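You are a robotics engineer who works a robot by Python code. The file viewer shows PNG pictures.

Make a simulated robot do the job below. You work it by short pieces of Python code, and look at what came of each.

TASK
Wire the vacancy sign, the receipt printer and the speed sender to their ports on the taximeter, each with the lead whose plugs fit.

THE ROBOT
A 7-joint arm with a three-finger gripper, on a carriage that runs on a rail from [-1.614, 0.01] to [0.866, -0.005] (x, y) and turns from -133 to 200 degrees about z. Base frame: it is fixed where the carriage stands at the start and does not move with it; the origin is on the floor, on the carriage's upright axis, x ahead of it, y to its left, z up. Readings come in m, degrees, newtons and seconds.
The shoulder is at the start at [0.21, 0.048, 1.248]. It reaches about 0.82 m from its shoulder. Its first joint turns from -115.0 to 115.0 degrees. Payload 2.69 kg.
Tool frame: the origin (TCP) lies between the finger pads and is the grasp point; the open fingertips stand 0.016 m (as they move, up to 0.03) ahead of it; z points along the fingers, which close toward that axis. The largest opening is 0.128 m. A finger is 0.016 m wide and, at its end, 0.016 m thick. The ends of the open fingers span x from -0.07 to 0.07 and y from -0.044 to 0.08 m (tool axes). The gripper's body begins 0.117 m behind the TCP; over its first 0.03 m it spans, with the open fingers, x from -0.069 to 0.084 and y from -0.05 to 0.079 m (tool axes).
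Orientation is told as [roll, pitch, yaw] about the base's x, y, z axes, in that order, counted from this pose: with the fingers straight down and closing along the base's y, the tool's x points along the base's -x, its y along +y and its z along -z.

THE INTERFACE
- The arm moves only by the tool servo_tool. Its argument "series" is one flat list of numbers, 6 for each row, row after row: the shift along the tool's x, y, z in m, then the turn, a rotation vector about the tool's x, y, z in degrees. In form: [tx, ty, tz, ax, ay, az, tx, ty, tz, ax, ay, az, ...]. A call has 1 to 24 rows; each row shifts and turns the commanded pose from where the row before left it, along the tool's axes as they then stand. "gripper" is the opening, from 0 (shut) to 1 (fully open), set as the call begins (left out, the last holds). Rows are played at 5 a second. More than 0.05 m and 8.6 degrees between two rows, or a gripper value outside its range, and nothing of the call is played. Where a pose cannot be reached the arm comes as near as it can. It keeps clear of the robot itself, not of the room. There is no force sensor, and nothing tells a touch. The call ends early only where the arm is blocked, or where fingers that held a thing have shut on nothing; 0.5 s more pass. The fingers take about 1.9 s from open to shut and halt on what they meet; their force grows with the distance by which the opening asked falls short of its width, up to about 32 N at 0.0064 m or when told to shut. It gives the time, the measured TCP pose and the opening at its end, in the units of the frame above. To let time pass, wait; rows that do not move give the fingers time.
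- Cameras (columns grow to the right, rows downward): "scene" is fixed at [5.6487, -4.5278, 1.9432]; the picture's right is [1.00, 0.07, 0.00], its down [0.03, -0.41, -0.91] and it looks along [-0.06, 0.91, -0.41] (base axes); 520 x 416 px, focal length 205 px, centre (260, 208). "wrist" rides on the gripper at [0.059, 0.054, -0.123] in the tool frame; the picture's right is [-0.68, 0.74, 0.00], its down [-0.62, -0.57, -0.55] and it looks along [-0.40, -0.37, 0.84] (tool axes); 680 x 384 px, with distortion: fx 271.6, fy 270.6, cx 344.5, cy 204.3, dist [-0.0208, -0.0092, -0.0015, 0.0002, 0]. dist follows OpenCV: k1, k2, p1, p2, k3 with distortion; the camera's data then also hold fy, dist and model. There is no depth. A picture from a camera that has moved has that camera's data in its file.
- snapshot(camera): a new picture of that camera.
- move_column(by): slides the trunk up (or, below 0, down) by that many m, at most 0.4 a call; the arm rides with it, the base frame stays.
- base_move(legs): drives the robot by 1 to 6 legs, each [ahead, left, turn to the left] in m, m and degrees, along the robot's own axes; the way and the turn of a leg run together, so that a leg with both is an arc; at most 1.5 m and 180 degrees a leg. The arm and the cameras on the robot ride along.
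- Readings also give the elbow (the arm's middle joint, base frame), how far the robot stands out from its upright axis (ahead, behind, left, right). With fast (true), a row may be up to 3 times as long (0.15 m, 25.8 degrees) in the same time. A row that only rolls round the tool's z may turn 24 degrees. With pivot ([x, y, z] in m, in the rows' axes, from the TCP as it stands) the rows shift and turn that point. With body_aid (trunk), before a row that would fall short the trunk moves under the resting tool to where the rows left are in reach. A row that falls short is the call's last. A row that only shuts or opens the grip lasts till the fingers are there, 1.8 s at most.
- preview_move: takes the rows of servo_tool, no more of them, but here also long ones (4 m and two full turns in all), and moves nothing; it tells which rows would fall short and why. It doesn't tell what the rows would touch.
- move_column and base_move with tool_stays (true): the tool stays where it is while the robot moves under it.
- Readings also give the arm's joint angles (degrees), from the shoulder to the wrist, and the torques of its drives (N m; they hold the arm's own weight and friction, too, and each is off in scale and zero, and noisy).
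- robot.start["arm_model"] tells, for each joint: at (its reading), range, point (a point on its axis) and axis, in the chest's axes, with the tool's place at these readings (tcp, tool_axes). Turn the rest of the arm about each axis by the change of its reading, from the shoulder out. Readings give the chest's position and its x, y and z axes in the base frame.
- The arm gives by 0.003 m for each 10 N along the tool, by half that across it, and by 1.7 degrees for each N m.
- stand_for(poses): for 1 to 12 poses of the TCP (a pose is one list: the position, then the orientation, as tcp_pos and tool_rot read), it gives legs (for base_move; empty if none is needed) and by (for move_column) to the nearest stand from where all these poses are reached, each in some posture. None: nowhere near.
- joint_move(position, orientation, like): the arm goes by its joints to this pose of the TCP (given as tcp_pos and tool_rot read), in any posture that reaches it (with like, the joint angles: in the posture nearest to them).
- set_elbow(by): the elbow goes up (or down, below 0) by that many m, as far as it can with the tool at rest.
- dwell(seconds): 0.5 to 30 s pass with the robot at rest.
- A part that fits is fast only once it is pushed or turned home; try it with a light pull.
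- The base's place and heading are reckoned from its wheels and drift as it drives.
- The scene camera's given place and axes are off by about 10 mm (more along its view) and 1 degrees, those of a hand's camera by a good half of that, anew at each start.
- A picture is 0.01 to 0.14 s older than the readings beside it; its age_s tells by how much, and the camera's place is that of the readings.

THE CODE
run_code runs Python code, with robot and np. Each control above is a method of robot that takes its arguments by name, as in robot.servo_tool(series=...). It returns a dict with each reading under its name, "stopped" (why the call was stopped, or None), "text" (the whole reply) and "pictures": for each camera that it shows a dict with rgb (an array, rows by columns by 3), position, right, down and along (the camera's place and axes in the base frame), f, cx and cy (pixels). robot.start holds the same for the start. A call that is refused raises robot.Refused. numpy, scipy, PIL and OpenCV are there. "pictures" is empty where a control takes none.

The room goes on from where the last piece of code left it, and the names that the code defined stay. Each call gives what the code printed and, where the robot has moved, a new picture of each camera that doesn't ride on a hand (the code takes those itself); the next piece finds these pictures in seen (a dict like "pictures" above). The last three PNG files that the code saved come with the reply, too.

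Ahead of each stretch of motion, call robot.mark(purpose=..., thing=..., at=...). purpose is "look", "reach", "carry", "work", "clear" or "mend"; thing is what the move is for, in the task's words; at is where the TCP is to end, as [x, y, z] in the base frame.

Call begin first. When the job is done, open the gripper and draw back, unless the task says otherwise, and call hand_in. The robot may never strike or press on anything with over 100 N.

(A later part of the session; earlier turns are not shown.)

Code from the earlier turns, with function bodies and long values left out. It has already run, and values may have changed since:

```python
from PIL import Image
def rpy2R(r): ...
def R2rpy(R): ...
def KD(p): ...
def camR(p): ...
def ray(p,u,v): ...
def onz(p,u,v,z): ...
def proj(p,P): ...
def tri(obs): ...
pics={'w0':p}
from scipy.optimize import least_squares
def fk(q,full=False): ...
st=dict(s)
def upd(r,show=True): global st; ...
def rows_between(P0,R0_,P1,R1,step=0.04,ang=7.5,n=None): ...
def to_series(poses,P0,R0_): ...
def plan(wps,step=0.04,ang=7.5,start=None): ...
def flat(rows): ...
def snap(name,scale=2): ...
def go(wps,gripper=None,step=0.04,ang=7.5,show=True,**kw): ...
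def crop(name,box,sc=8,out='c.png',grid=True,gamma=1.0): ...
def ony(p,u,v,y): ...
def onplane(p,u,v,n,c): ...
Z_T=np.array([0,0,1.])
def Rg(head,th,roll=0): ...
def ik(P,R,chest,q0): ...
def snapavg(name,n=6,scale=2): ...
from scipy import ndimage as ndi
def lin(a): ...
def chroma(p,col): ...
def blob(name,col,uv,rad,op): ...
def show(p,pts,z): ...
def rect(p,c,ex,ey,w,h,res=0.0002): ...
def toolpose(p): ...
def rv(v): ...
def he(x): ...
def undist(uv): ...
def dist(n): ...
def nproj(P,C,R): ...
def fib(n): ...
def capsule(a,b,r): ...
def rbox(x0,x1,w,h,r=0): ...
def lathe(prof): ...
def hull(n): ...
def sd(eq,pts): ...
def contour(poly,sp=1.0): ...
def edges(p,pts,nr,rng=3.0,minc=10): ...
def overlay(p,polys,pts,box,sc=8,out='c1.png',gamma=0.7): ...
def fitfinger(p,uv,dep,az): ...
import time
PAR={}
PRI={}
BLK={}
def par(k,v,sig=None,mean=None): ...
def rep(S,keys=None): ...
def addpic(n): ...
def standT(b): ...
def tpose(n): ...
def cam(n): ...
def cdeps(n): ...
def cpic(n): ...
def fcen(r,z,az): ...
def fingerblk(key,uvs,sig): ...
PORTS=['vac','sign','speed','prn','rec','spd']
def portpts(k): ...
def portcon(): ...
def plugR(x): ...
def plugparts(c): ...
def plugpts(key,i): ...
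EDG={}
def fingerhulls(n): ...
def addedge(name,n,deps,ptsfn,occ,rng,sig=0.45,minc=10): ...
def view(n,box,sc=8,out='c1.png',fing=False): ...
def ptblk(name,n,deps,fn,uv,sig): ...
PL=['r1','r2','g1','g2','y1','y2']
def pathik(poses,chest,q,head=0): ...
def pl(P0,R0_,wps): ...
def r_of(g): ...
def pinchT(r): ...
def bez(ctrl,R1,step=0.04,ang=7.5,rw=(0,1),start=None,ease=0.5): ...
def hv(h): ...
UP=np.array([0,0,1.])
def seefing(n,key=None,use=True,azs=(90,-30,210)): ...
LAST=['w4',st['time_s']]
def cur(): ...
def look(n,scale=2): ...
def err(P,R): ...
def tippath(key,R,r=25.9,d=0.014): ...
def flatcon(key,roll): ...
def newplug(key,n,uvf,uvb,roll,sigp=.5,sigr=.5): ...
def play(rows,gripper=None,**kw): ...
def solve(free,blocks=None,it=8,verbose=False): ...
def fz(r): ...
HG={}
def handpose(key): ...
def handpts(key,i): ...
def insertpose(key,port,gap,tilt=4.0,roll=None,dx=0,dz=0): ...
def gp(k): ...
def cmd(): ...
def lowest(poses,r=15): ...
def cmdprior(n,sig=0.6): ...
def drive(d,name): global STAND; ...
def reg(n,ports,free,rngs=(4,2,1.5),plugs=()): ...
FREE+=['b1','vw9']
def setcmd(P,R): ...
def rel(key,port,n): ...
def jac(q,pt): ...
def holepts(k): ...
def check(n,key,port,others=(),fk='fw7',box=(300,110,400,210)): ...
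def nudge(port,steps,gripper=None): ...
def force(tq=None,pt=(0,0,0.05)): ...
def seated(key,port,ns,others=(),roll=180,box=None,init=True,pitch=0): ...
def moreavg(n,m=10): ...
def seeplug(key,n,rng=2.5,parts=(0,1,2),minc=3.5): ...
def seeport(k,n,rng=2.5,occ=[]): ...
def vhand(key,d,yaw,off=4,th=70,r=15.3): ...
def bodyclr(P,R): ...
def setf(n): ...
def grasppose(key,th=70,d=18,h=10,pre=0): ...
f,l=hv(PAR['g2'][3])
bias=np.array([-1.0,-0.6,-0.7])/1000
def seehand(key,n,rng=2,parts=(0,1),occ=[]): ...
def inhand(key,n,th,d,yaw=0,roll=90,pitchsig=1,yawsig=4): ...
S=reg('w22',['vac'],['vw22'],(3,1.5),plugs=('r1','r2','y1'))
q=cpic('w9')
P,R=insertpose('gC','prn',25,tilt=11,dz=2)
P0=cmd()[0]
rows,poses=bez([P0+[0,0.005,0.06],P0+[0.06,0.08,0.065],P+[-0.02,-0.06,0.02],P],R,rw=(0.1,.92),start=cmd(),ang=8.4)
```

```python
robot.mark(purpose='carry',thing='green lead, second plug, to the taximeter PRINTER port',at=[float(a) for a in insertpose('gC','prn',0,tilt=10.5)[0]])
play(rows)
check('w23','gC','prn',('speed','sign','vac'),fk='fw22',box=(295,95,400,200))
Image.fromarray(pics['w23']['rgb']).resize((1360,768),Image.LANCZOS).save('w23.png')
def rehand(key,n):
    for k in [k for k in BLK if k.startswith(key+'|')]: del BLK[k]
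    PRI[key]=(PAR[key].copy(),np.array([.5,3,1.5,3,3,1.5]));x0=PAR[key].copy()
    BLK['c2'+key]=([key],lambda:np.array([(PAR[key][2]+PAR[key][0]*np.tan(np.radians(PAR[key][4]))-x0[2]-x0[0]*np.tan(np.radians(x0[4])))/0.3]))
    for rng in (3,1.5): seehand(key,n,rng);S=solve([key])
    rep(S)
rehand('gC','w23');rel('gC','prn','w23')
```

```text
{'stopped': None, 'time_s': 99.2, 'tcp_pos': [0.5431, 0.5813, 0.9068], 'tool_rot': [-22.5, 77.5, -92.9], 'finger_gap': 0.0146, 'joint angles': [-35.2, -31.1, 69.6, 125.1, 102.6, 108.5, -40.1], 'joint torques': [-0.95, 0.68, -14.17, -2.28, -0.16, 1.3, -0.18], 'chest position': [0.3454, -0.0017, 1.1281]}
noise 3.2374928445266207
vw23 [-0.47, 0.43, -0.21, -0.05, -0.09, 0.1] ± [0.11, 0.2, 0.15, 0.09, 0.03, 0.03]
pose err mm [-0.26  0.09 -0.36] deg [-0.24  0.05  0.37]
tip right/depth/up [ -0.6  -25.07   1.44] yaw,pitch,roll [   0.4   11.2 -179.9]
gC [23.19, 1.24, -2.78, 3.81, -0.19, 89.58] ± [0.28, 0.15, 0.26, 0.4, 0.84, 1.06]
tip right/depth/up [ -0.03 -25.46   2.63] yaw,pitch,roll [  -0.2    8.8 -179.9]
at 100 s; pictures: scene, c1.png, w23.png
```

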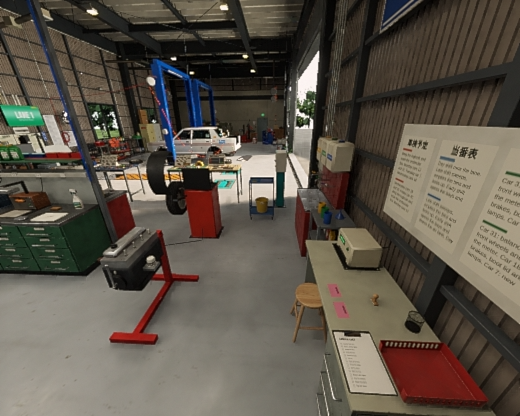

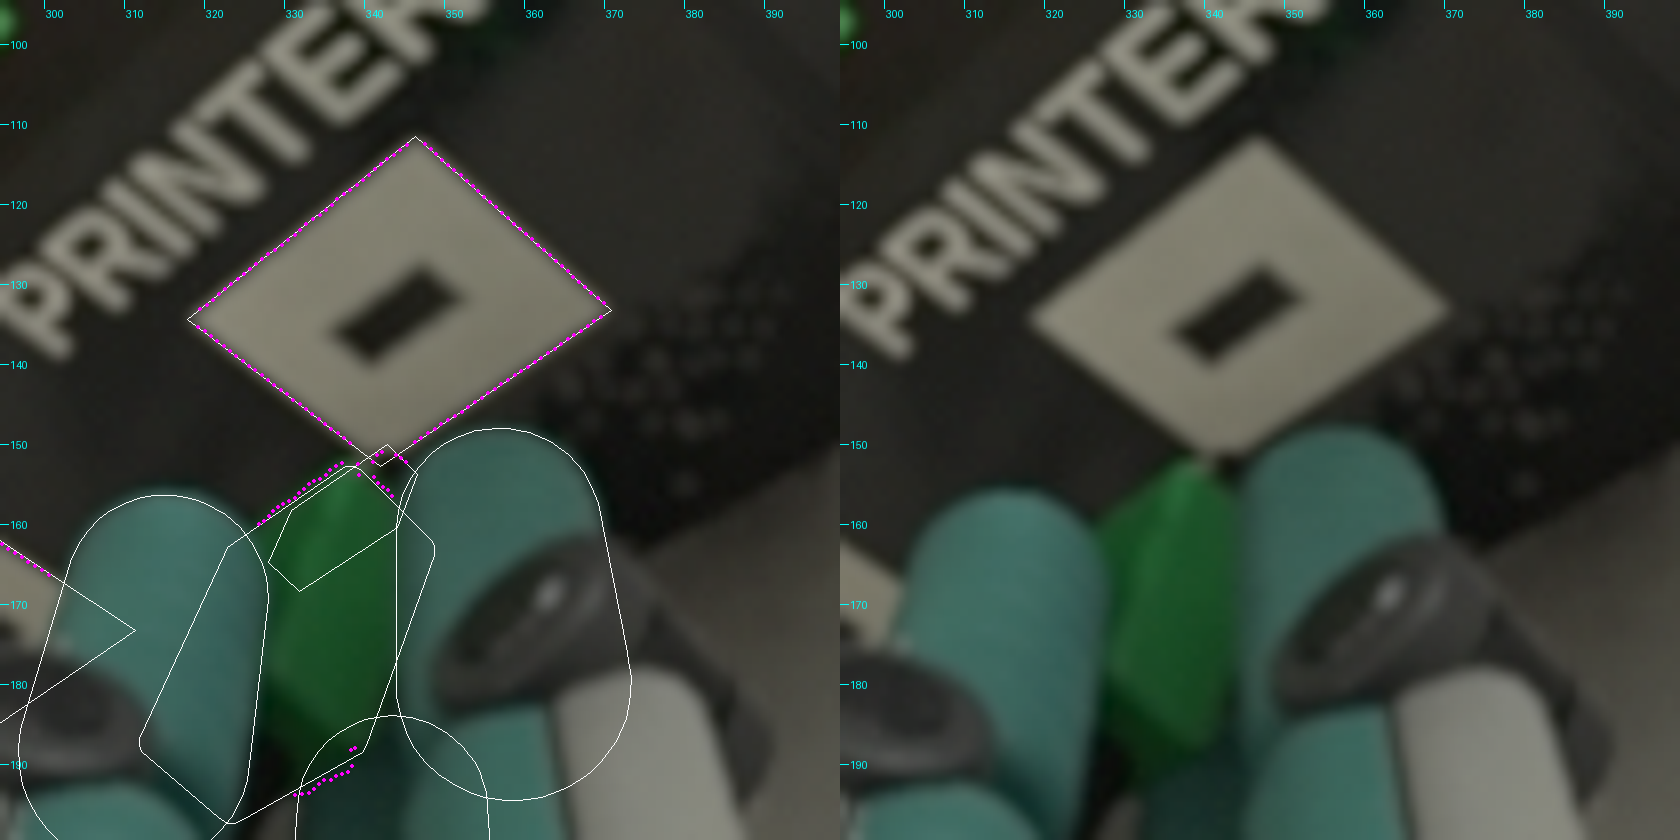

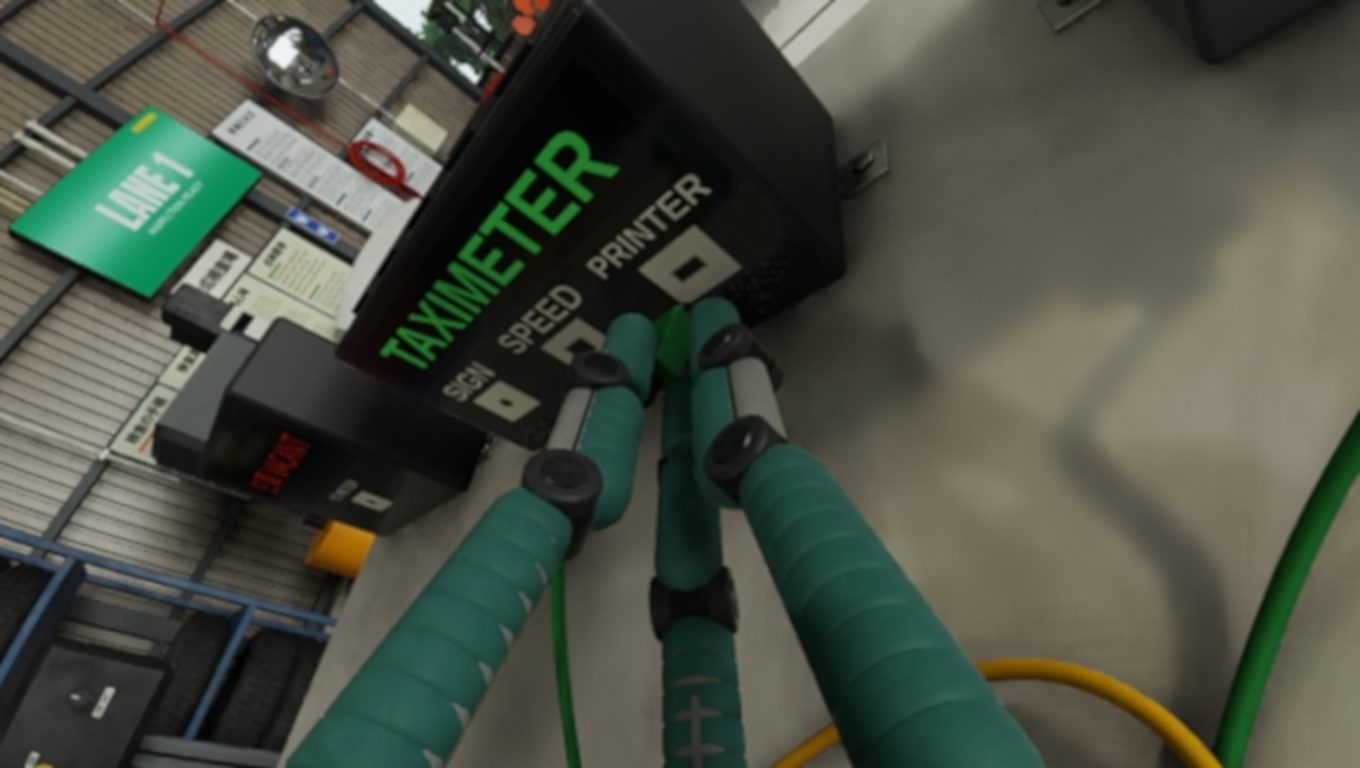

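```python
GAM=2.2
def edges(p,pts,nr,rng=3.0,minc=10):
    if len(pts)==0: return np.zeros((0,2))
    src=p.get('avg',p['rgb'])
    if p.get('_k')!=(GAM,id(src)): p['_c']=[ndi.spline_filter((src[...,c]/255.)**GAM,3) for c in range(3)];p['_k']=(GAM,id(src))
    ts=np.arange(-rng-.5,rng+.51,0.25)
    uv=dist((pts[:,None]+ts[None,:,None]*nr[:,None]).reshape(-1,2)).reshape(len(pts),-1,2)
    pr=np.stack([ndi.map_coordinates(c,[uv[...,1],uv[...,0]],order=3,mode='mirror',prefilter=False) for c in p['_c']],-1)
    m=np.clip(pr.mean(1,keepdims=True),0.004,1);pr=pr*255/GAM*m**(1/GAM-1)
    g=np.linalg.norm(pr[:,4:]-pr[:,:-4],axis=2);tt=ts[2:-2];out=[]
    for i in range(len(pts)):
        if uv[i].min()<0 or uv[i,:,0].max()>679 or uv[i,:,1].max()>383: continue
        k=g[i].argmax()
        if k==0 or k==len(tt)-1 or g[i,k]<minc: continue
        a,b,c=g[i,k-1:k+2];out.append(pts[i]+nr[i]*(tt[k]+0.25*0.5*(a-c)/(a-2*b+c)))
    return np.array(out).reshape(-1,2)
moreavg('w23',8)
for GAM in (1.0,1.6,2.2):
    for n in ('w22','w23'):
        o=[]
        for az in (90,-30):
            c=fcen(*PAR['fw22'],az);poly,eq=hull(nproj(capsule(c,c-0.018*Z_T,0.00783),*he(PAR['he'])));pts,nr=contour(poly);ok=nr[:,1]<-0.6
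            o.append(round(float(np.median(sd(eq,edges(pics[n],pts[ok],nr[ok],2)))),2))
        print(GAM,n,o)
```

```text
1.0 w22 [-0.28, 0.06]
1.0 w23 [0.29, 0.59]
1.6 w22 [-0.11, 0.2]
1.6 w23 [0.06, 0.35]
2.2 w22 [-0.0, 0.29]
2.2 w23 [-0.07, 0.24]
at 104 s; pictures: none, as the robot has not moved
```

```python
GAM=2.2
def seefing(n,key=None,use=True,azs=(90,-30,210),FR=0.008):
    p=pics[n];key=key or 'f'+n;r=p['gap']*500+8.0
    if key not in PAR: par(key,[r,fz(r)],[1.0,4])
    p['fk']=key;t,Rc=he(PAR['he']);uvs={};sg={}
    for az in azs:
        c0=fcen(*PAR[key],az);x=np.zeros(2)
        def mod(x): c=c0+Rc[:,:2]@x/1000;return hull(nproj(capsule(c,c-0.018*Z_T,FR),t,Rc))
        for rng in (2,1.5):
            pts,nr=contour(mod(x)[0]);c=c0+Rc[:,:2]@x/1000;a,b=nproj([c,c-0.018*Z_T],t,Rc);ok=(pts-a)@(b-a)/((b-a)@(b-a))<(0.5 if az!=90 else 0.0)
            e=edges(p,pts[ok],nr[ok],rng);o=least_squares(lambda x:sd(mod(x)[1],e),x,loss='cauchy',f_scale=0.25);x=o.x
        uvs[az]=dist(nproj(c0+Rc[:,:2]@x/1000,t,Rc))[0];sg[az]=0.15 if len(e)>30 else 0.5;print(n,az,np.round(x,2),len(e),round(np.mean(o.fun),2),round(np.std(o.fun),2))
    if use: fingerblk(key,uvs,sg)
seefing('w2','f0');seefing('w3','f1');seefing('w4');seefing('w6');seefing('w7',azs=(90,-30))
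def plugparts(c):
    L,w,h,tl,tw,th,bl=PAR['d'+c];b0,b1,er=PAR['boot']
    if c=='r': return [lathe([(0,w/2-er),(-.3*er,w/2-.3*er),(-er,w/2),(-L+er,w/2),(-L+.3*er,w/2-.3*er),(-L,w/2-er)]),lathe([(0,tw/2),(tl,tw/2)]),lathe([(-L,b0),(-L-bl,b1)])]
    return [rbox(-L,0,w,h,er),rbox(0,tl,tw,th),lathe([(-L,b0),(-L-bl,b1)])]
par('boot',[4,2.6,1.3],.5)
for k in [k for k in BLK if k[0] in 'r' and ('|w20' in k or '|w21' in k or '|w22' in k)]+[k for k in BLK if k.startswith(('gA|','gB|','gC|','gS|'))]: del BLK[k]
CAL=['w1','w2','w3','w4','w5','w6','w7','w8','w9','w20','w21','w23']
t0=time.time()
for k in list(BLK):
    a=k.split('|')
    if len(a)>1:
        if a[1] not in CAL: del BLK[k]
        elif a[0][0]=='p':
            occ=[(hull(nproj(handpts('gC',i),*he(PAR['he']))),2.5) for i in (0,1)] if a[1]=='w23' else []
            seeport(a[0][1:],a[1],1.5,occ)
        else: seeplug(a[0],a[1],1.5,parts=(int(a[2]),),minc=6)
seeport('sign','w21',2)
FREE=list(dict.fromkeys(FREE+['vw20','vw21','vw23','g2b','boot']));PRI['g2b'][1][2]=3;flatcon('g2b',90)
S=solve(FREE,it=8,verbose=True);print(time.time()-t0)
rep(S,['he','f0','f1','fw4','fw6','fw7','b1','zt','plate','boot','dr','dg','dy']+PL+['p'+k for k in PORTS])
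FZ=np.polyfit([PAR[k][0] for k in ('f1','fw4','fw6','fw7')],[PAR[k][1] for k in ('f1','fw4','fw6','fw7')],2)
setf('w22');reg('w22',['vac','sign'],['vw22'],(2,),plugs=('y1',));del BLK['c2gC']
inhand('gC','w22',70,24,1);rehand('gC','w23');rel('gC','prn','w23');err(*cmd())
view('w23',(300,120,380,200),11,'c2.png',True)
seated('gS','rec',['w17'],('prn','speed'),pitch=4)
```

```text
w2 90 [-0.17 -0.13] 52 0.01 0.1
w2 -30 [ 0.05 -0.14] 67 0.01 0.18
w2 210 [-0.12  0.07] 54 0.09 0.24
w3 90 [-0.11 -0.08] 38 0.09 0.31
w3 -30 [ 0.  -0.1] 55 0.04 0.15
w3 210 [-0.06 -0.29] 42 0.05 0.22
w4 90 [-0.15 -0.1 ] 43 0.03 0.1
w4 -30 [ 0.   -0.15] 40 0.09 0.24
w4 210 [-0.06 -0.21] 51 0.05 0.13
w6 90 [-0.18 -0.11] 41 -0.01 0.1
w6 -30 [ 0.05 -0.16] 53 0.07 0.22
w6 210 [-0.   -0.16] 20 -0.1 0.35
w7 90 [-0.08 -0.08] 35 -0.0 0.09
w7 -30 [-0.18 -0.2 ] 50 0.04 0.14
2724.0 3.301 | 731.2 0.49 | 703.4 0.145 | 701.8 0.146 | 701.5 0.082 | 701.5 0.037 | 701.5 0.014 | 4.27564001083374
he [-1.78, 2.18, -7.82, -0.18, 0.39, -0.39] ± [0.2, 0.19, 0.4, 0.04, 0.04, 0.03]
f0 [72.12, 12.15] ± [0.21, 0.4]
f1 [30.43, 26.72] ± [0.1, 0.43]
fw4 [25.9, 26.47] ± [0.09, 0.43]
fw6 [20.81, 26.02] ± [0.09, 0.44]
fw7 [15.15, 25.0] ± [0.08, 0.44]
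b1 [-0.54, -0.19, 0.02, 0.06] ± [0.68, 0.39, 0.18, 0.06]
zt [849.82] ± [0.44]
plate [31.46, 25.63] ± [0.05, 0.04]
boot [4.0, 2.6, 1.3] ± [0.5, 0.5, 0.5]
dr [28.81, 13.05, 11.5, 7.25, 4.64, 5.5, 9.92] ± [0.09, 0.02, 1.5, 0.09, 0.07, 0.7, 0.06]
dg [27.63, 17.84, 11.88, 7.55, 13.34, 4.22, 10.65] ± [0.11, 0.14, 0.03, 0.16, 0.31, 0.09, 0.11]
dy [27.31, 17.66, 13.86, 12.08, 11.92, 7.85, 10.73] ± [0.14, 0.09, 0.06, 0.23, 0.29, 0.18, 0.19]
r1 [248.2, 372.5, 856.24, 176.31, -1.15, 0.03] ± [0.33, 0.24, 0.39, 0.07, 0.32, 0.3]
r2 [245.96, 332.12, 856.39, 176.18, -0.97, -0.08] ± [0.34, 0.26, 0.4, 0.12, 0.33, 0.29]
g1 [256.67, 457.28, 858.6, 164.53, 0.09, 89.9] ± [0.35, 0.27, 0.41, 0.16, 0.28, 0.21]
g2 [245.68, 418.72, 858.42, 164.25, -0.25, 89.99] ± [0.34, 0.25, 0.38, 0.08, 0.23, 0.13]
y1 [139.27, 351.41, 858.88, 203.62, -0.05, 90.17] ± [0.46, 0.27, 0.4, 0.19, 0.21, 0.24]
y2 [155.44, 314.94, 859.03, 203.03, -0.11, 90.1] ± [0.45, 0.29, 0.42, 0.19, 0.24, 0.24]
pvac [130.98, 658.77, 894.61, -0.5] ± [0.52, 0.47, 0.37, 0.09]
psign [375.86, 656.77, 894.85, -0.46] ± [0.35, 0.43, 0.35, 0.09]
pspeed [450.52, 656.2, 894.88, -0.44] ± [0.36, 0.45, 0.35, 0.07]
pprn [525.34, 655.64, 894.9, -0.44] ± [0.38, 0.48, 0.36, 0.09]
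prec [739.58, 653.41, 895.68, -0.4] ± [0.53, 0.6, 0.44, 0.09]
pspd [947.41, 650.92, 896.41, -0.45] ± [1.36, 1.0, 0.94, 0.09]
prior [24.    0.42 -2.66  1.    0.   90.  ]
gC [23.63, 0.45, -2.92, 1.06, 0.42, 88.64] ± [0.42, 0.18, 0.33, 0.41, 0.84, 0.97]
gC [23.07, 0.52, -2.46, 1.64, -0.89, 88.13] ± [0.32, 0.16, 0.34, 0.44, 1.05, 1.04]
tip right/depth/up [ -0.84 -24.46   1.04] yaw,pitch,roll [ -0.8  11.  178.5]
pose err mm [ 0.33 -0.77 -0.55] deg [-0.21  0.07  0.22]
gS shoulder gap 0.88 ± 0.32 right -0.03 up -0.04 yaw,pitch,roll [ -1.8   6.5 178.4]
at 104 s; pictures: c2.png, c1.png
```

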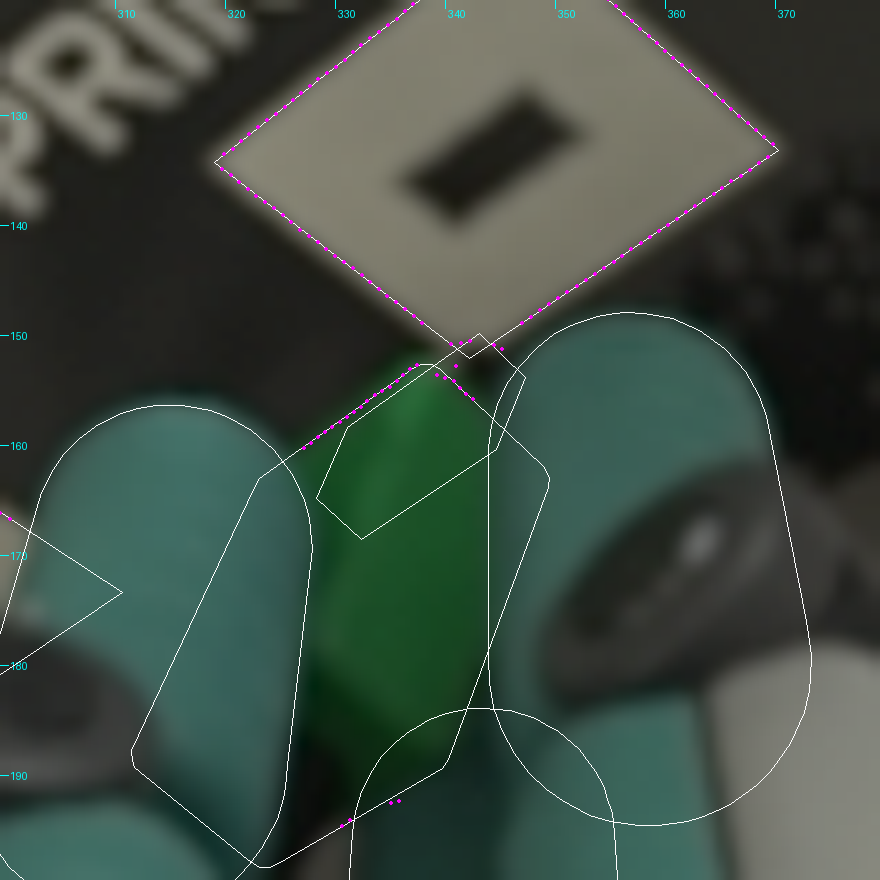

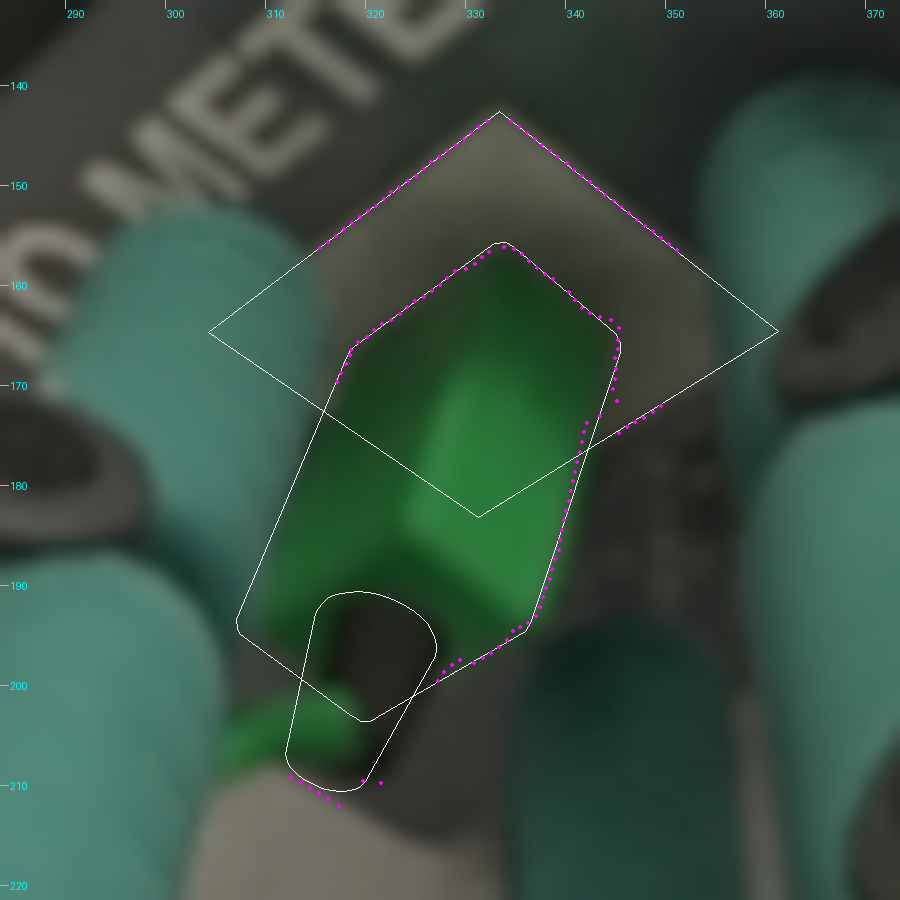

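```python
par('pb',[0.0],0.5)
def seeport(k,n,rng=2.5,occ=[]):
    nm=f'p{k}|{n}';addedge(nm,n,['p'+k,'plate'],lambda:portpts(k),[(h,2.0) for h in fingerhulls(n)]+occ,rng,sig=.35,minc=8)
    d,fn=BLK[nm];BLK[nm]=(d+['pb'],lambda:fn()-PAR['pb'][0]/.35)
def seeplug(key,n,rng=2.5,parts=(0,1,2),minc=3.5):
    C,R=cam(n);H=[hull(nproj(plugpts(key,i),C,R)) for i in range(3)];fh=[(h,2.0) for h in fingerhulls(n)]
    for i in parts: addedge(f'{key}|{n}|{i}',n,[key,'d'+key[0],'boot'],lambda i=i:plugpts(key,i),fh+[(H[j],1.0) for j in range(3) if j!=i and not(i==0 and j==1) and not (i==2 and j==0)],rng,sig=[.45,.6,.9][i],minc=minc)
for k in [k for k in BLK if k.startswith(('gC|','gS|'))]: del BLK[k]
PAR['boot'][:]=[3.5,2.4,1.5]
for rep_ in range(2):
  for k in list(BLK):
    a=k.split('|')
    if len(a)>1:
        if a[1] not in CAL: del BLK[k]
        elif a[0][0]=='p':
            occ=[(hull(nproj(handpts('gC',i),*he(PAR['he']))),2.5) for i in (0,1)] if a[1]=='w23' else []
            seeport(a[0][1:],a[1],1.5,occ)
        else: seeplug(a[0],a[1],1.5,parts=(int(a[2]),),minc=6)
  S=solve(FREE+['pb'],it=5,verbose=True)
FREE.append('pb')
rep(S,['he','f0','f1','fw7','b1','zt','plate','pb','boot','dr','dg','dy']+['p'+k for k in PORTS])
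FZ=np.polyfit([PAR[k][0] for k in ('f1','fw4','fw6','fw7')],[PAR[k][1] for k in ('f1','fw4','fw6','fw7')],2)
setf('w22');reg('w22',['vac','sign'],['vw22'],(2,),plugs=('y1',));del BLK['c2gC']
inhand('gC','w22',70,24,1);rel('gC','prn','w23');rehand('gC','w23');rel('gC','prn','w23');err(*cmd())
seated('gS','rec',['w17'],('prn','speed'),pitch=4)
```

```text
911.8 0.772 | 688.5 0.195 | 681.4 0.196 | 680.9 0.081 | 680.8 0.079 | 736.4 0.686 | 696.4 0.312 | 695.1 0.172 | 694.7 0.139 | 694.4 0.108 | he [-1.72, 2.25, -8.15, -0.13, 0.39, -0.41] ± [0.2, 0.19, 0.41, 0.04, 0.03, 0.03]
f0 [72.3, 12.26] ± [0.21, 0.42]
f1 [30.51, 26.89] ± [0.1, 0.44]
fw7 [15.19, 25.15] ± [0.08, 0.45]
b1 [-0.14, 0.06, 0.04, 0.07] ± [0.69, 0.4, 0.18, 0.06]
zt [850.14] ± [0.45]
plate [31.89, 26.05] ± [0.07, 0.06]
pb [-0.18] ± [0.02]
boot [4.03, 2.8, 1.16] ± [0.02, 0.03, 0.05]
dr [28.81, 13.05, 11.5, 7.62, 4.46, 5.5, 10.03] ± [0.11, 0.03, 1.5, 0.08, 0.07, 0.7, 0.06]
dg [27.85, 17.44, 11.89, 7.68, 12.93, 4.22, 10.35] ± [0.11, 0.14, 0.04, 0.16, 0.31, 0.09, 0.1]
dy [27.37, 17.53, 13.79, 12.07, 11.99, 7.89, 10.37] ± [0.14, 0.1, 0.06, 0.24, 0.3, 0.17, 0.17]
pvac [130.72, 659.01, 894.8, -0.31] ± [0.53, 0.48, 0.37, 0.09]
psign [375.84, 657.3, 894.95, -0.35] ± [0.35, 0.45, 0.35, 0.09]
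pspeed [450.73, 656.82, 894.95, -0.34] ± [0.36, 0.46, 0.36, 0.07]
pprn [525.64, 656.37, 894.95, -0.34] ± [0.38, 0.49, 0.36, 0.09]
prec [740.19, 654.25, 895.78, -0.33] ± [0.54, 0.61, 0.44, 0.09]
pspd [948.0, 651.78, 896.68, -0.37] ± [1.39, 1.02, 0.95, 0.09]
prior [24.    0.42 -2.53  1.    0.   90.  ]
gC [23.91, 0.36, -2.94, 0.79, 0.4, 88.4] ± [0.41, 0.16, 0.31, 0.35, 0.84, 0.91]
tip right/depth/up [ -1.42 -23.81   0.61] yaw,pitch,roll [  0.5  11.8 179. ]
gC [23.35, 0.39, -2.42, 1.2, -1.18, 87.85] ± [0.32, 0.15, 0.33, 0.4, 1.02, 1.01]
tip right/depth/up [ -0.69 -24.34   0.82] yaw,pitch,roll [ -1.1  11.4 178.1]
pose err mm [ 0.53 -0.66 -0.44] deg [-0.21  0.07  0.28]
gS shoulder gap 0.75 ± 0.31 right -0.20 up -0.00 yaw,pitch,roll [  0.2   6.1 177.2]
at 104 s; pictures: c1.png
```

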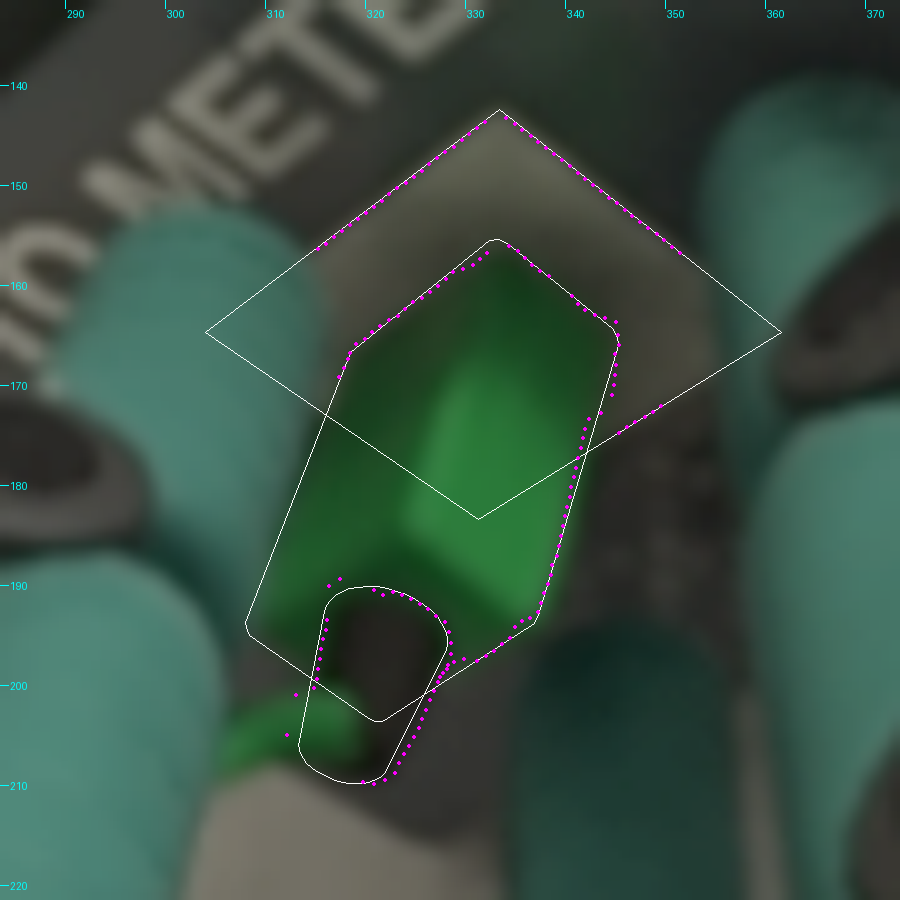

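```python
PAR['gC'][:]=[23.6,0.38,-2.65,1.0,-0.4,89.5]
def approach(key,port,tilt,depth,steps=(0.4,0.7,0.85,0.93,1.0),dz=0):
    """line up on the way in, then go straight; the commanded pose is offset by the measured error"""
    Pa,Ra=cur();Pc,Rc=cmd();dP=Pc-Pa;dR=Rc@Ra.T;g0=-rel(key,port,LAST[0])[1];poses=[]
    for g in (g0*0.6,g0*0.28,2.0,-depth*0.3,-depth*0.65,-depth):
        P,R=insertpose(key,port,g,tilt=tilt,dz=dz+min(g,0)*0.12,dx=min(g,0)*0.12);poses.append((P+dP,dR@R))
    print('body clearance',bodyclr(P,R));return play(to_series(poses,Pc,Rc))
TQ0=np.array(st['joint torques'])+[0,0,-0.5,-0.3,0,0,0]
robot.mark(purpose='work',thing='green plug into the taximeter PRINTER port',at=[float(a) for a in insertpose('gC','prn',-8,tilt=10.5)[0]])
approach('gC','prn',10.5,8)
check('w24','gC','prn',('speed','sign','vac'),fk='fw22');force()
```

```text
tip right/depth/up [ -1.03 -24.1    0.73] yaw,pitch,roll [ -0.3  11.6 179.9]
body clearance 8.1
{'stopped': None, 'time_s': 106.0, 'tcp_pos': [0.5434, 0.6086, 0.9045], 'tool_rot': [-23.7, 78.4, -93.6], 'finger_gap': 0.0146, 'joint angles': [-38.1, -28.5, 70.8, 118.5, 104.2, 104.2, -34.5], 'joint torques': [-2.86, 0.57, -16.03, -5.05, 0.9, 2.09, -0.18], 'chest position': [0.3464, -0.0037, 1.1297]}
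noise 2.2130121613449663
vw24 [0.66, 0.32, -0.47, 0.0, 0.01, -0.04] ± [0.17, 0.2, 0.13, 0.09, 0.03, 0.03]
pose err mm [ 0.69 -4.73  0.01] deg [-0.34  0.24  0.49]
tip right/depth/up [-1.    3.84 -0.57] yaw,pitch,roll [   0.2   10.6 -179.8]
force by hand [-0.5 11.1 -1.4] [1.]
at 107 s; pictures: scene, c1.png
```

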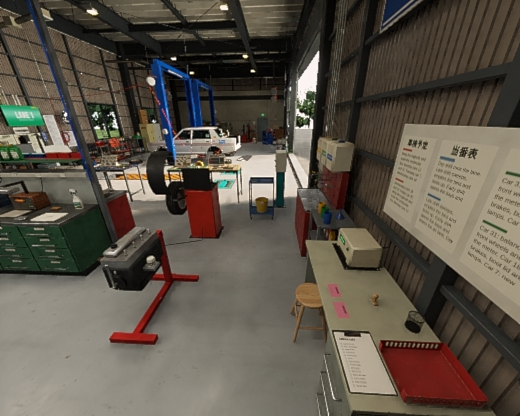

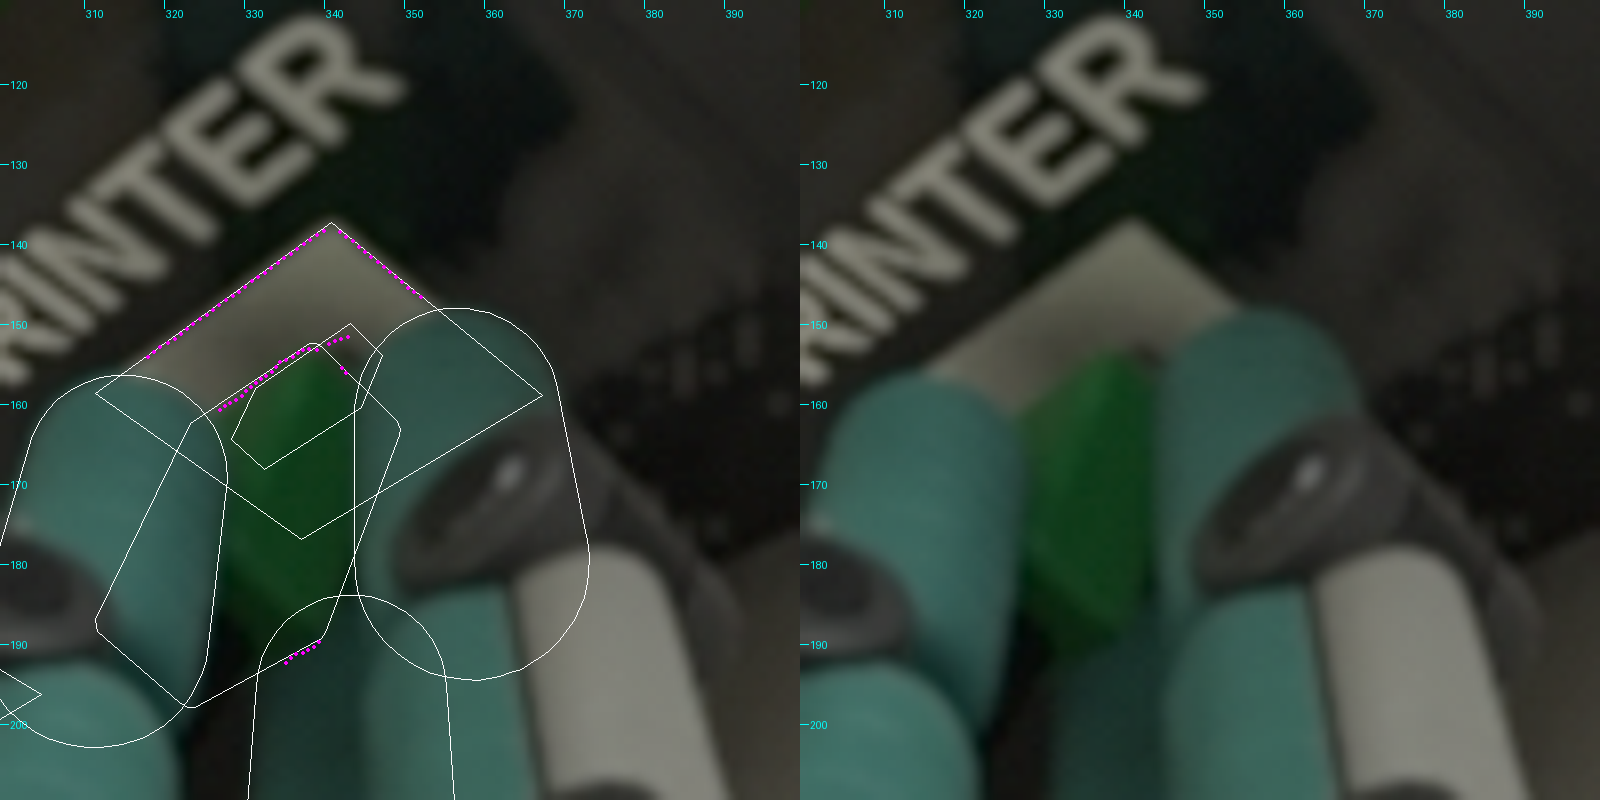

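```python
def nudge(port,steps,gripper=None):
    f,l=hv(90+PAR['p'+port][3]);P,R=cmd();poses=[];o=pinchT(15.3)
    for s_ in steps:
        C=P+R@o+(-l*s_[0]+f*s_[1]+UP*s_[2])/1000
        if len(s_)>3: R=rv(l*s_[3])@R
        P=C-R@o;poses.append((P,R))
    return play(to_series(poses,*cmd()),gripper=gripper)
def pinchrel(port):
    P,R=cur();f,l=hv(90+PAR['p'+port][3]);d=(P+R@pinchT(st['finger_gap']*500+8.1))*1000-PAR['p'+port][:3];print('pinch right/depth/up',np.round([-d@l,d@f,d[2]],2),'body',bodyclr(P,R))
nudge('prn',[(0.3,1.5,-2.5,.7),(0,2.5,-2.5,.7),(0,3.5,-1.2),(-0.3,3.5,-0.5)])
check('w25','gC','prn',('speed','sign','vac'),fk='fw22');force();pinchrel('prn')
```

```text
{'stopped': None, 'time_s': 110.1, 'tcp_pos': [0.5431, 0.6132, 0.9012], 'tool_rot': [-26.4, 78.1, -95.9], 'finger_gap': 0.0149, 'joint angles': [-39.0, -27.3, 71.6, 116.2, 104.3, 102.2, -31.8], 'joint torques': [-5.01, 0.47, -14.04, -7.41, 2.82, 1.34, -0.06], 'chest position': [0.3458, -0.0056, 1.1295]}
noise 2.1629253007583484
vw25 [0.84, 0.36, -0.56, -0.01, -0.01, 0.08] ± [0.18, 0.2, 0.12, 0.09, 0.03, 0.03]
pose err mm [  0.6  -11.11   3.27] deg [0.76 0.8  0.92]
tip right/depth/up [-1.53  8.37 -3.58] yaw,pitch,roll [   0.8   10.9 -179.3]
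force by hand [ -0.9  27.  -11.7] [4.6]
pinch right/depth/up [  1.62 -22.29   2.31] body 6.3
at 111 s; pictures: scene, c1.png
```

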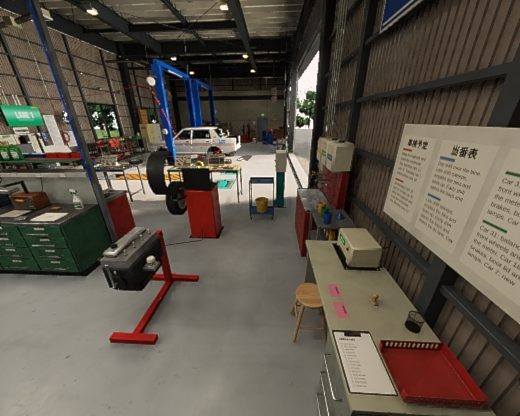

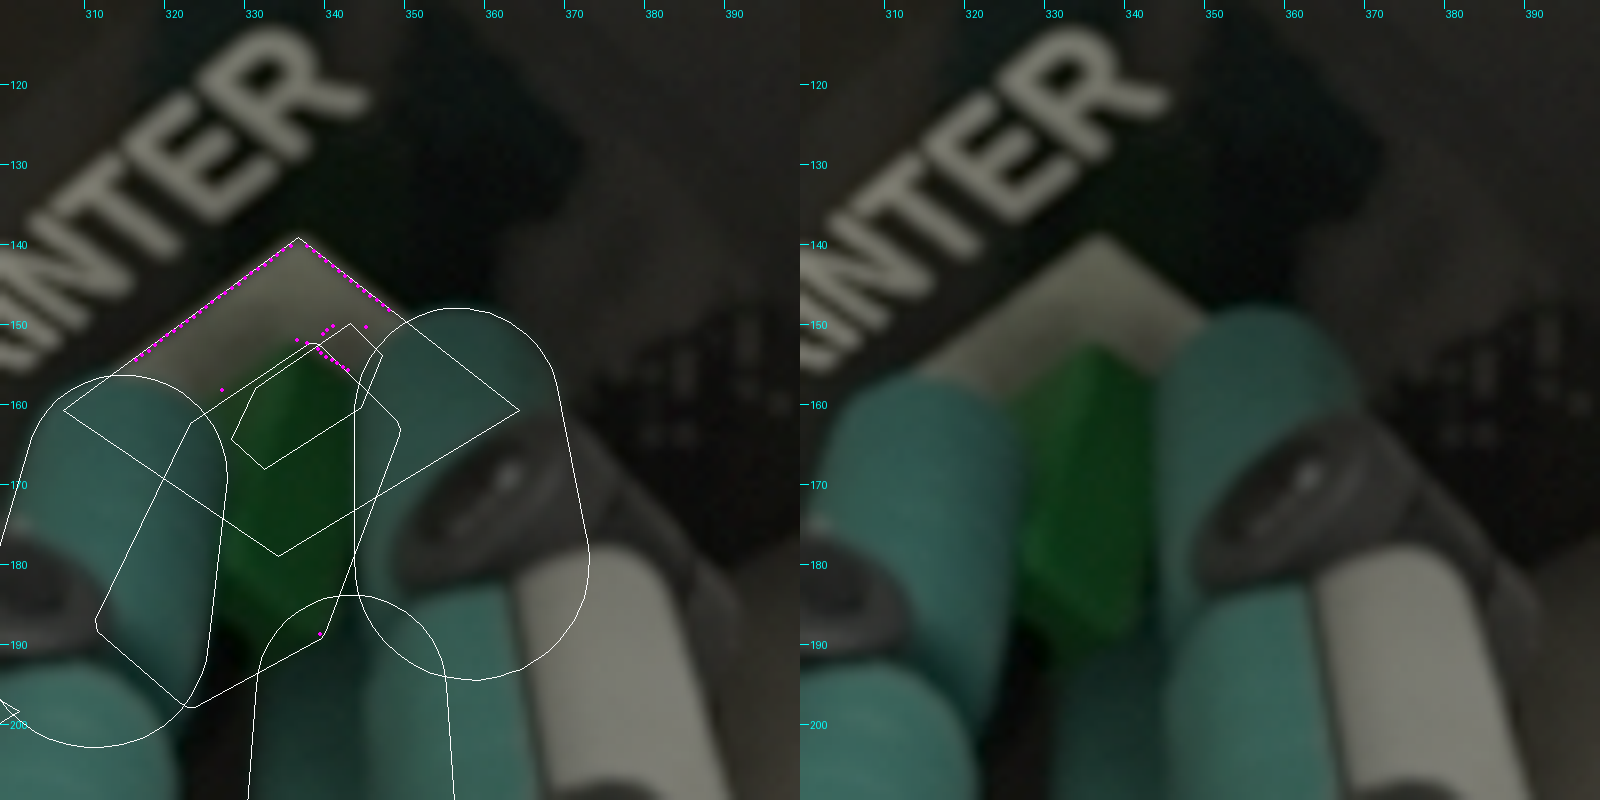

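```python
nudge('prn',[(0.3,-6,1.5),(0.2,-5,1.0),(0,-3,0)])
check('w26','gC','prn',('speed','sign','vac'),fk='fw22');force();pinchrel('prn')
```

```text
{'stopped': None, 'time_s': 113.9, 'tcp_pos': [0.5426, 0.6129, 0.9016], 'tool_rot': [-24.4, 78.0, -94.7], 'finger_gap': 0.0142, 'joint angles': [-38.8, -28.1, 70.8, 118.3, 105.1, 103.6, -33.7], 'joint torques': [0.82, 0.72, -11.34, -0.88, -0.04, 0.4, -0.18], 'chest position': [0.3453, -0.0013, 1.1308]}
noise 1.2717099872788087
vw26 [1.63, 0.24, 0.15, 0.0, 0.03, -0.0] ± [0.17, 0.19, 0.12, 0.09, 0.03, 0.03]
pose err mm [-0.55  2.78  1.17] deg [0.62 0.46 0.1 ]
tip right/depth/up [-1.47  8.5  -3.43] yaw,pitch,roll [-1.000e-01  1.110e+01 -1.796e+02]
force by hand [ 1.1 -4.1 -3.5] [7.8]
pinch right/depth/up [  1.4  -22.19   2.56] body 7.1
at 115 s; pictures: scene, c1.png
```

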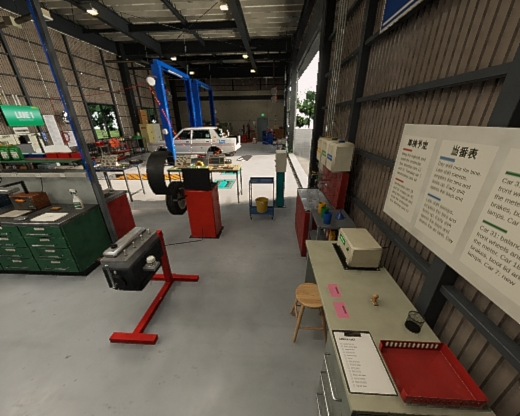

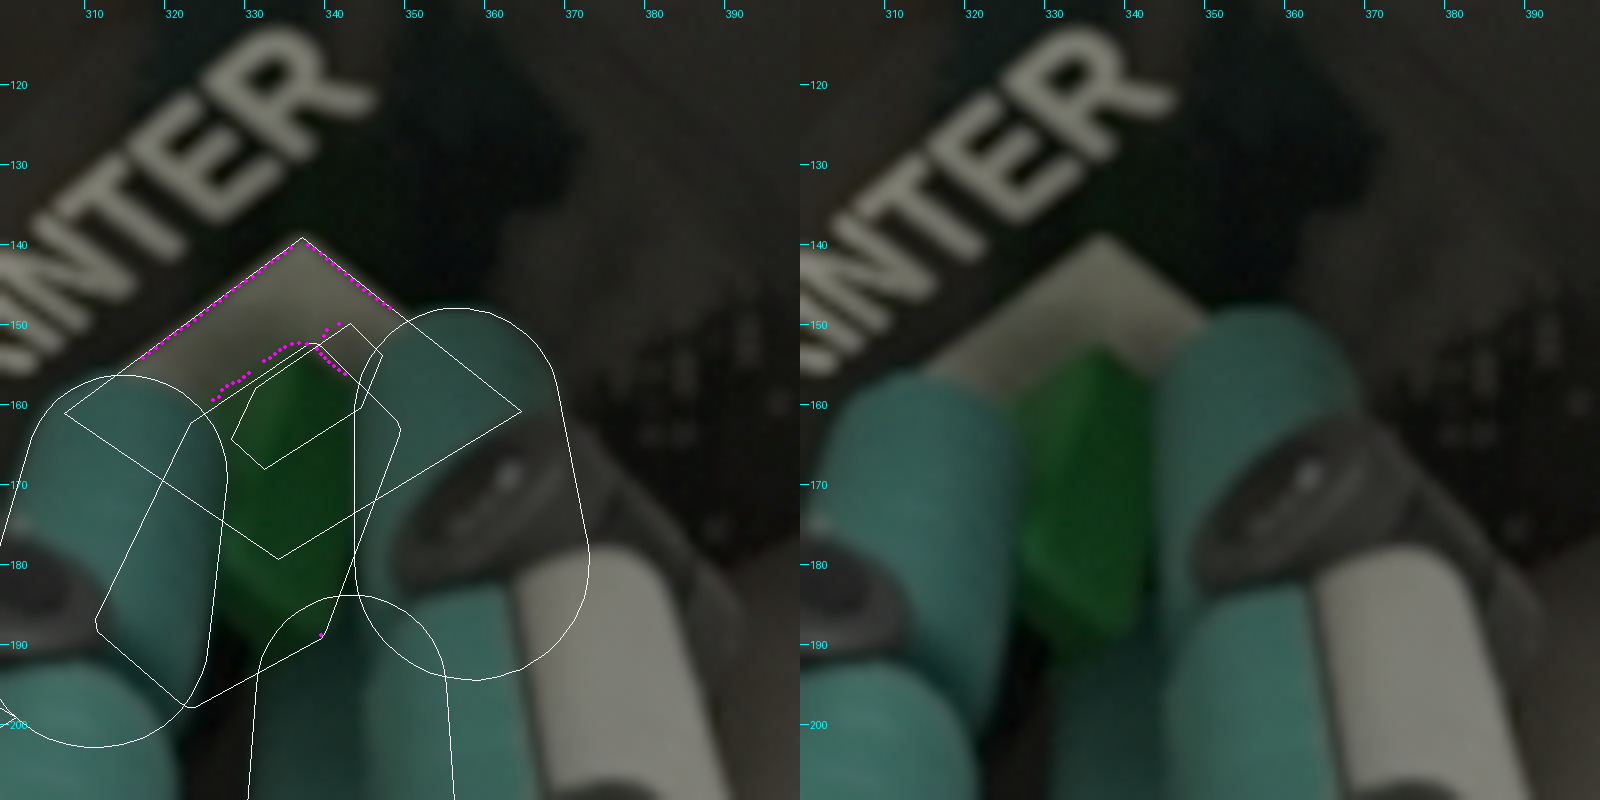

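```python
def release(thing,g=0.26,back=0.03):
    P0,Ra=cmd();P1=P0-Ra[:,2]*back+[0,0,0.002]
    robot.mark(purpose='clear',thing=thing,at=[float(a) for a in P1])
    play(to_series([(P0,Ra),(P0+(P1-P0)*0.35,Ra),(P1,Ra)],P0,Ra),gripper=g)
release('green plug in the taximeter')
look('w27');moreavg('w27',6);setf('w27')
seated('gT','prn',['w27'],('speed','sign','vac'),pitch=4);err(*cmd())
```

```text
{'stopped': None, 'time_s': 116.7, 'tcp_pos': [0.554, 0.5823, 0.9104], 'tool_rot': [-22.5, 77.3, -92.9], 'finger_gap': 0.0338, 'joint angles': [-34.9, -29.3, 68.9, 124.2, 101.9, 106.0, -38.0], 'joint torques': [-0.87, 0.31, -13.34, -2.59, -0.3, 1.39, -0.06], 'chest position': [0.3455, -0.0015, 1.1308]}
noise 1.83310086305524
gT shoulder gap 0.45 ± 0.33 right -0.18 up -0.05 yaw,pitch,roll [ -1.    2.6 176.1]
pose err mm [ 0.49 -1.17  0.03] deg [-0.14  0.05 -0.04]
at 117 s; pictures: scene, w27.png, c1.png
```

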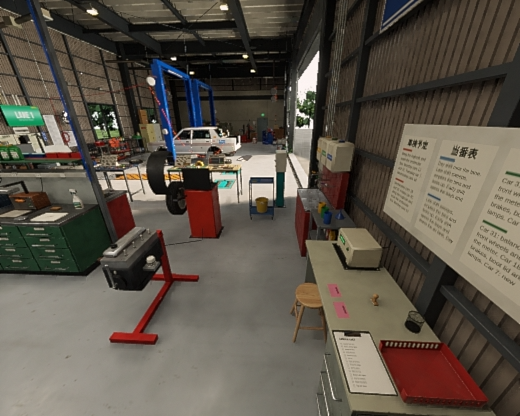

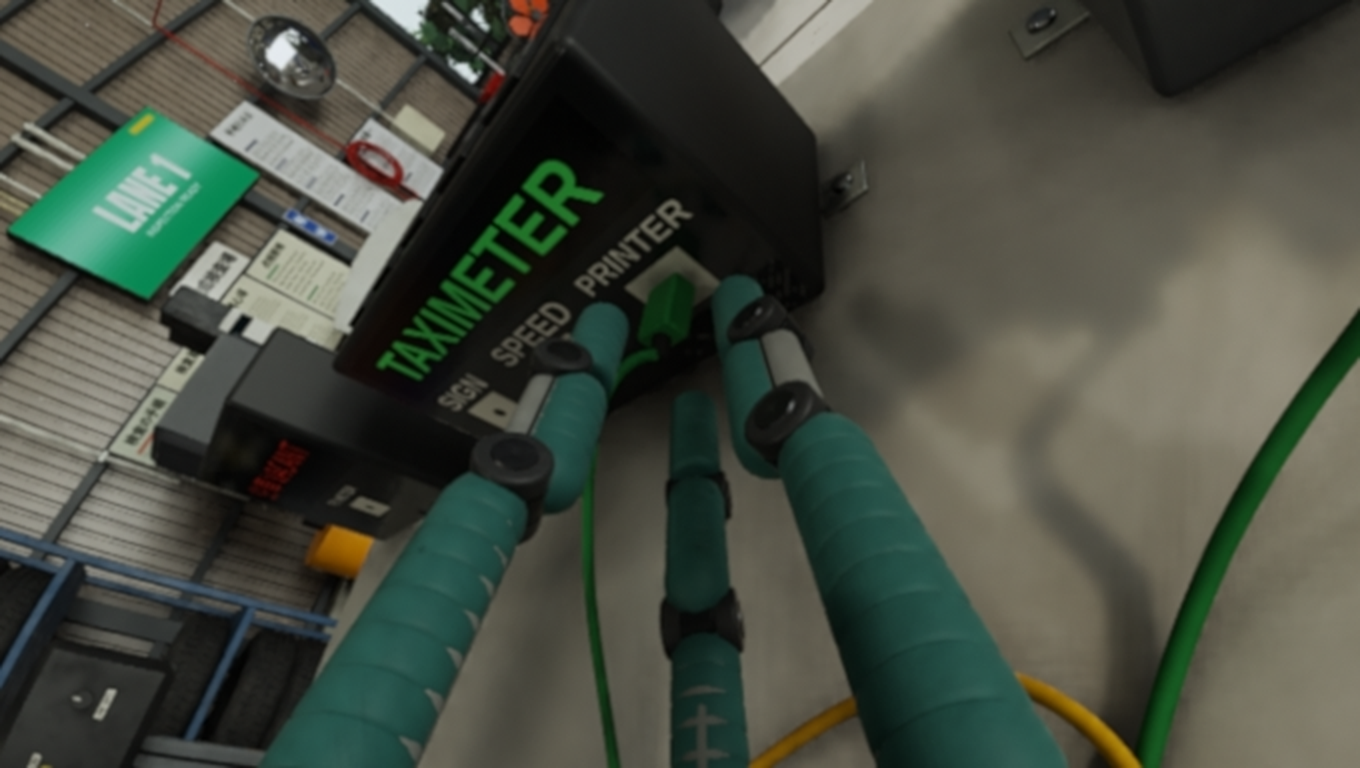

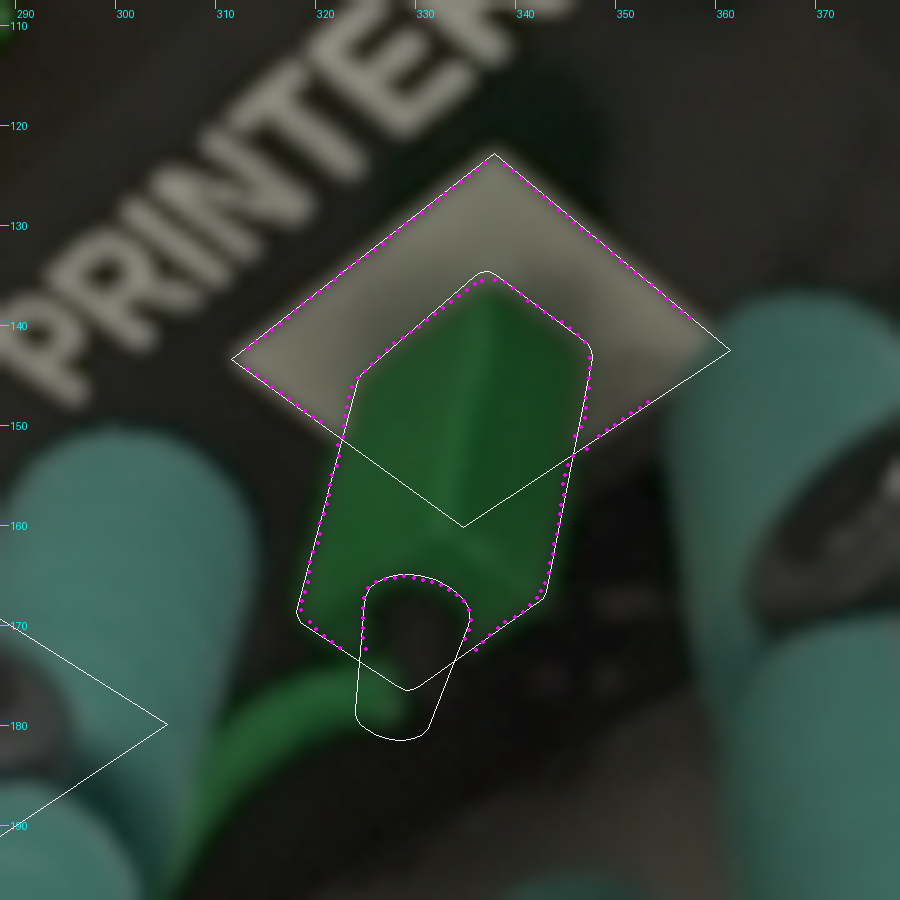

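```python
Pg,R,_=grasppose('y1',th=68,d=24,h=12.3);f,l=hv(PAR['y1'][3]);P=Pg-0.02*f+0.028*UP
P0,Ra=cmd()
rows,poses=bez([P0-Ra[:,2]*0.04+[0,0,0.09],P+[0.12,0.04,0.10],P],R,rw=(0.06,0.97),start=(P0,Ra),ang=8.5,step=0.049,ease=0.3)
print(len(rows),lowest(poses,24),[float(bodyclr(*p_)) for p_ in poses]);print(robot.preview_move(series=flat(rows[:24]))['text'])
```

```text
22 [(35, 43), (45, 51), (55, 54), (65, 57), (74, 60), (82, 62), (89, 62), (95, 62), (99, 62), (102, 63), (103, 65), (102, 67), (100, 69), (96, 73), (91, 73), (84, 73), (76, 72), (68, 70), (58, 68), (48, 66), (38, 64), (28, 55)] [25.2, 32.7, 34.3, 36.0, 37.9, 40.0, 42.5, 45.4, 48.8, 52.7, 57.0, 61.7, 66.6, 71.5, 76.2, 80.5, 84.2, 87.1, 89.2, 90.3, 90.5, 81.8]
every row is in reach
at 117 s; pictures: scene
```

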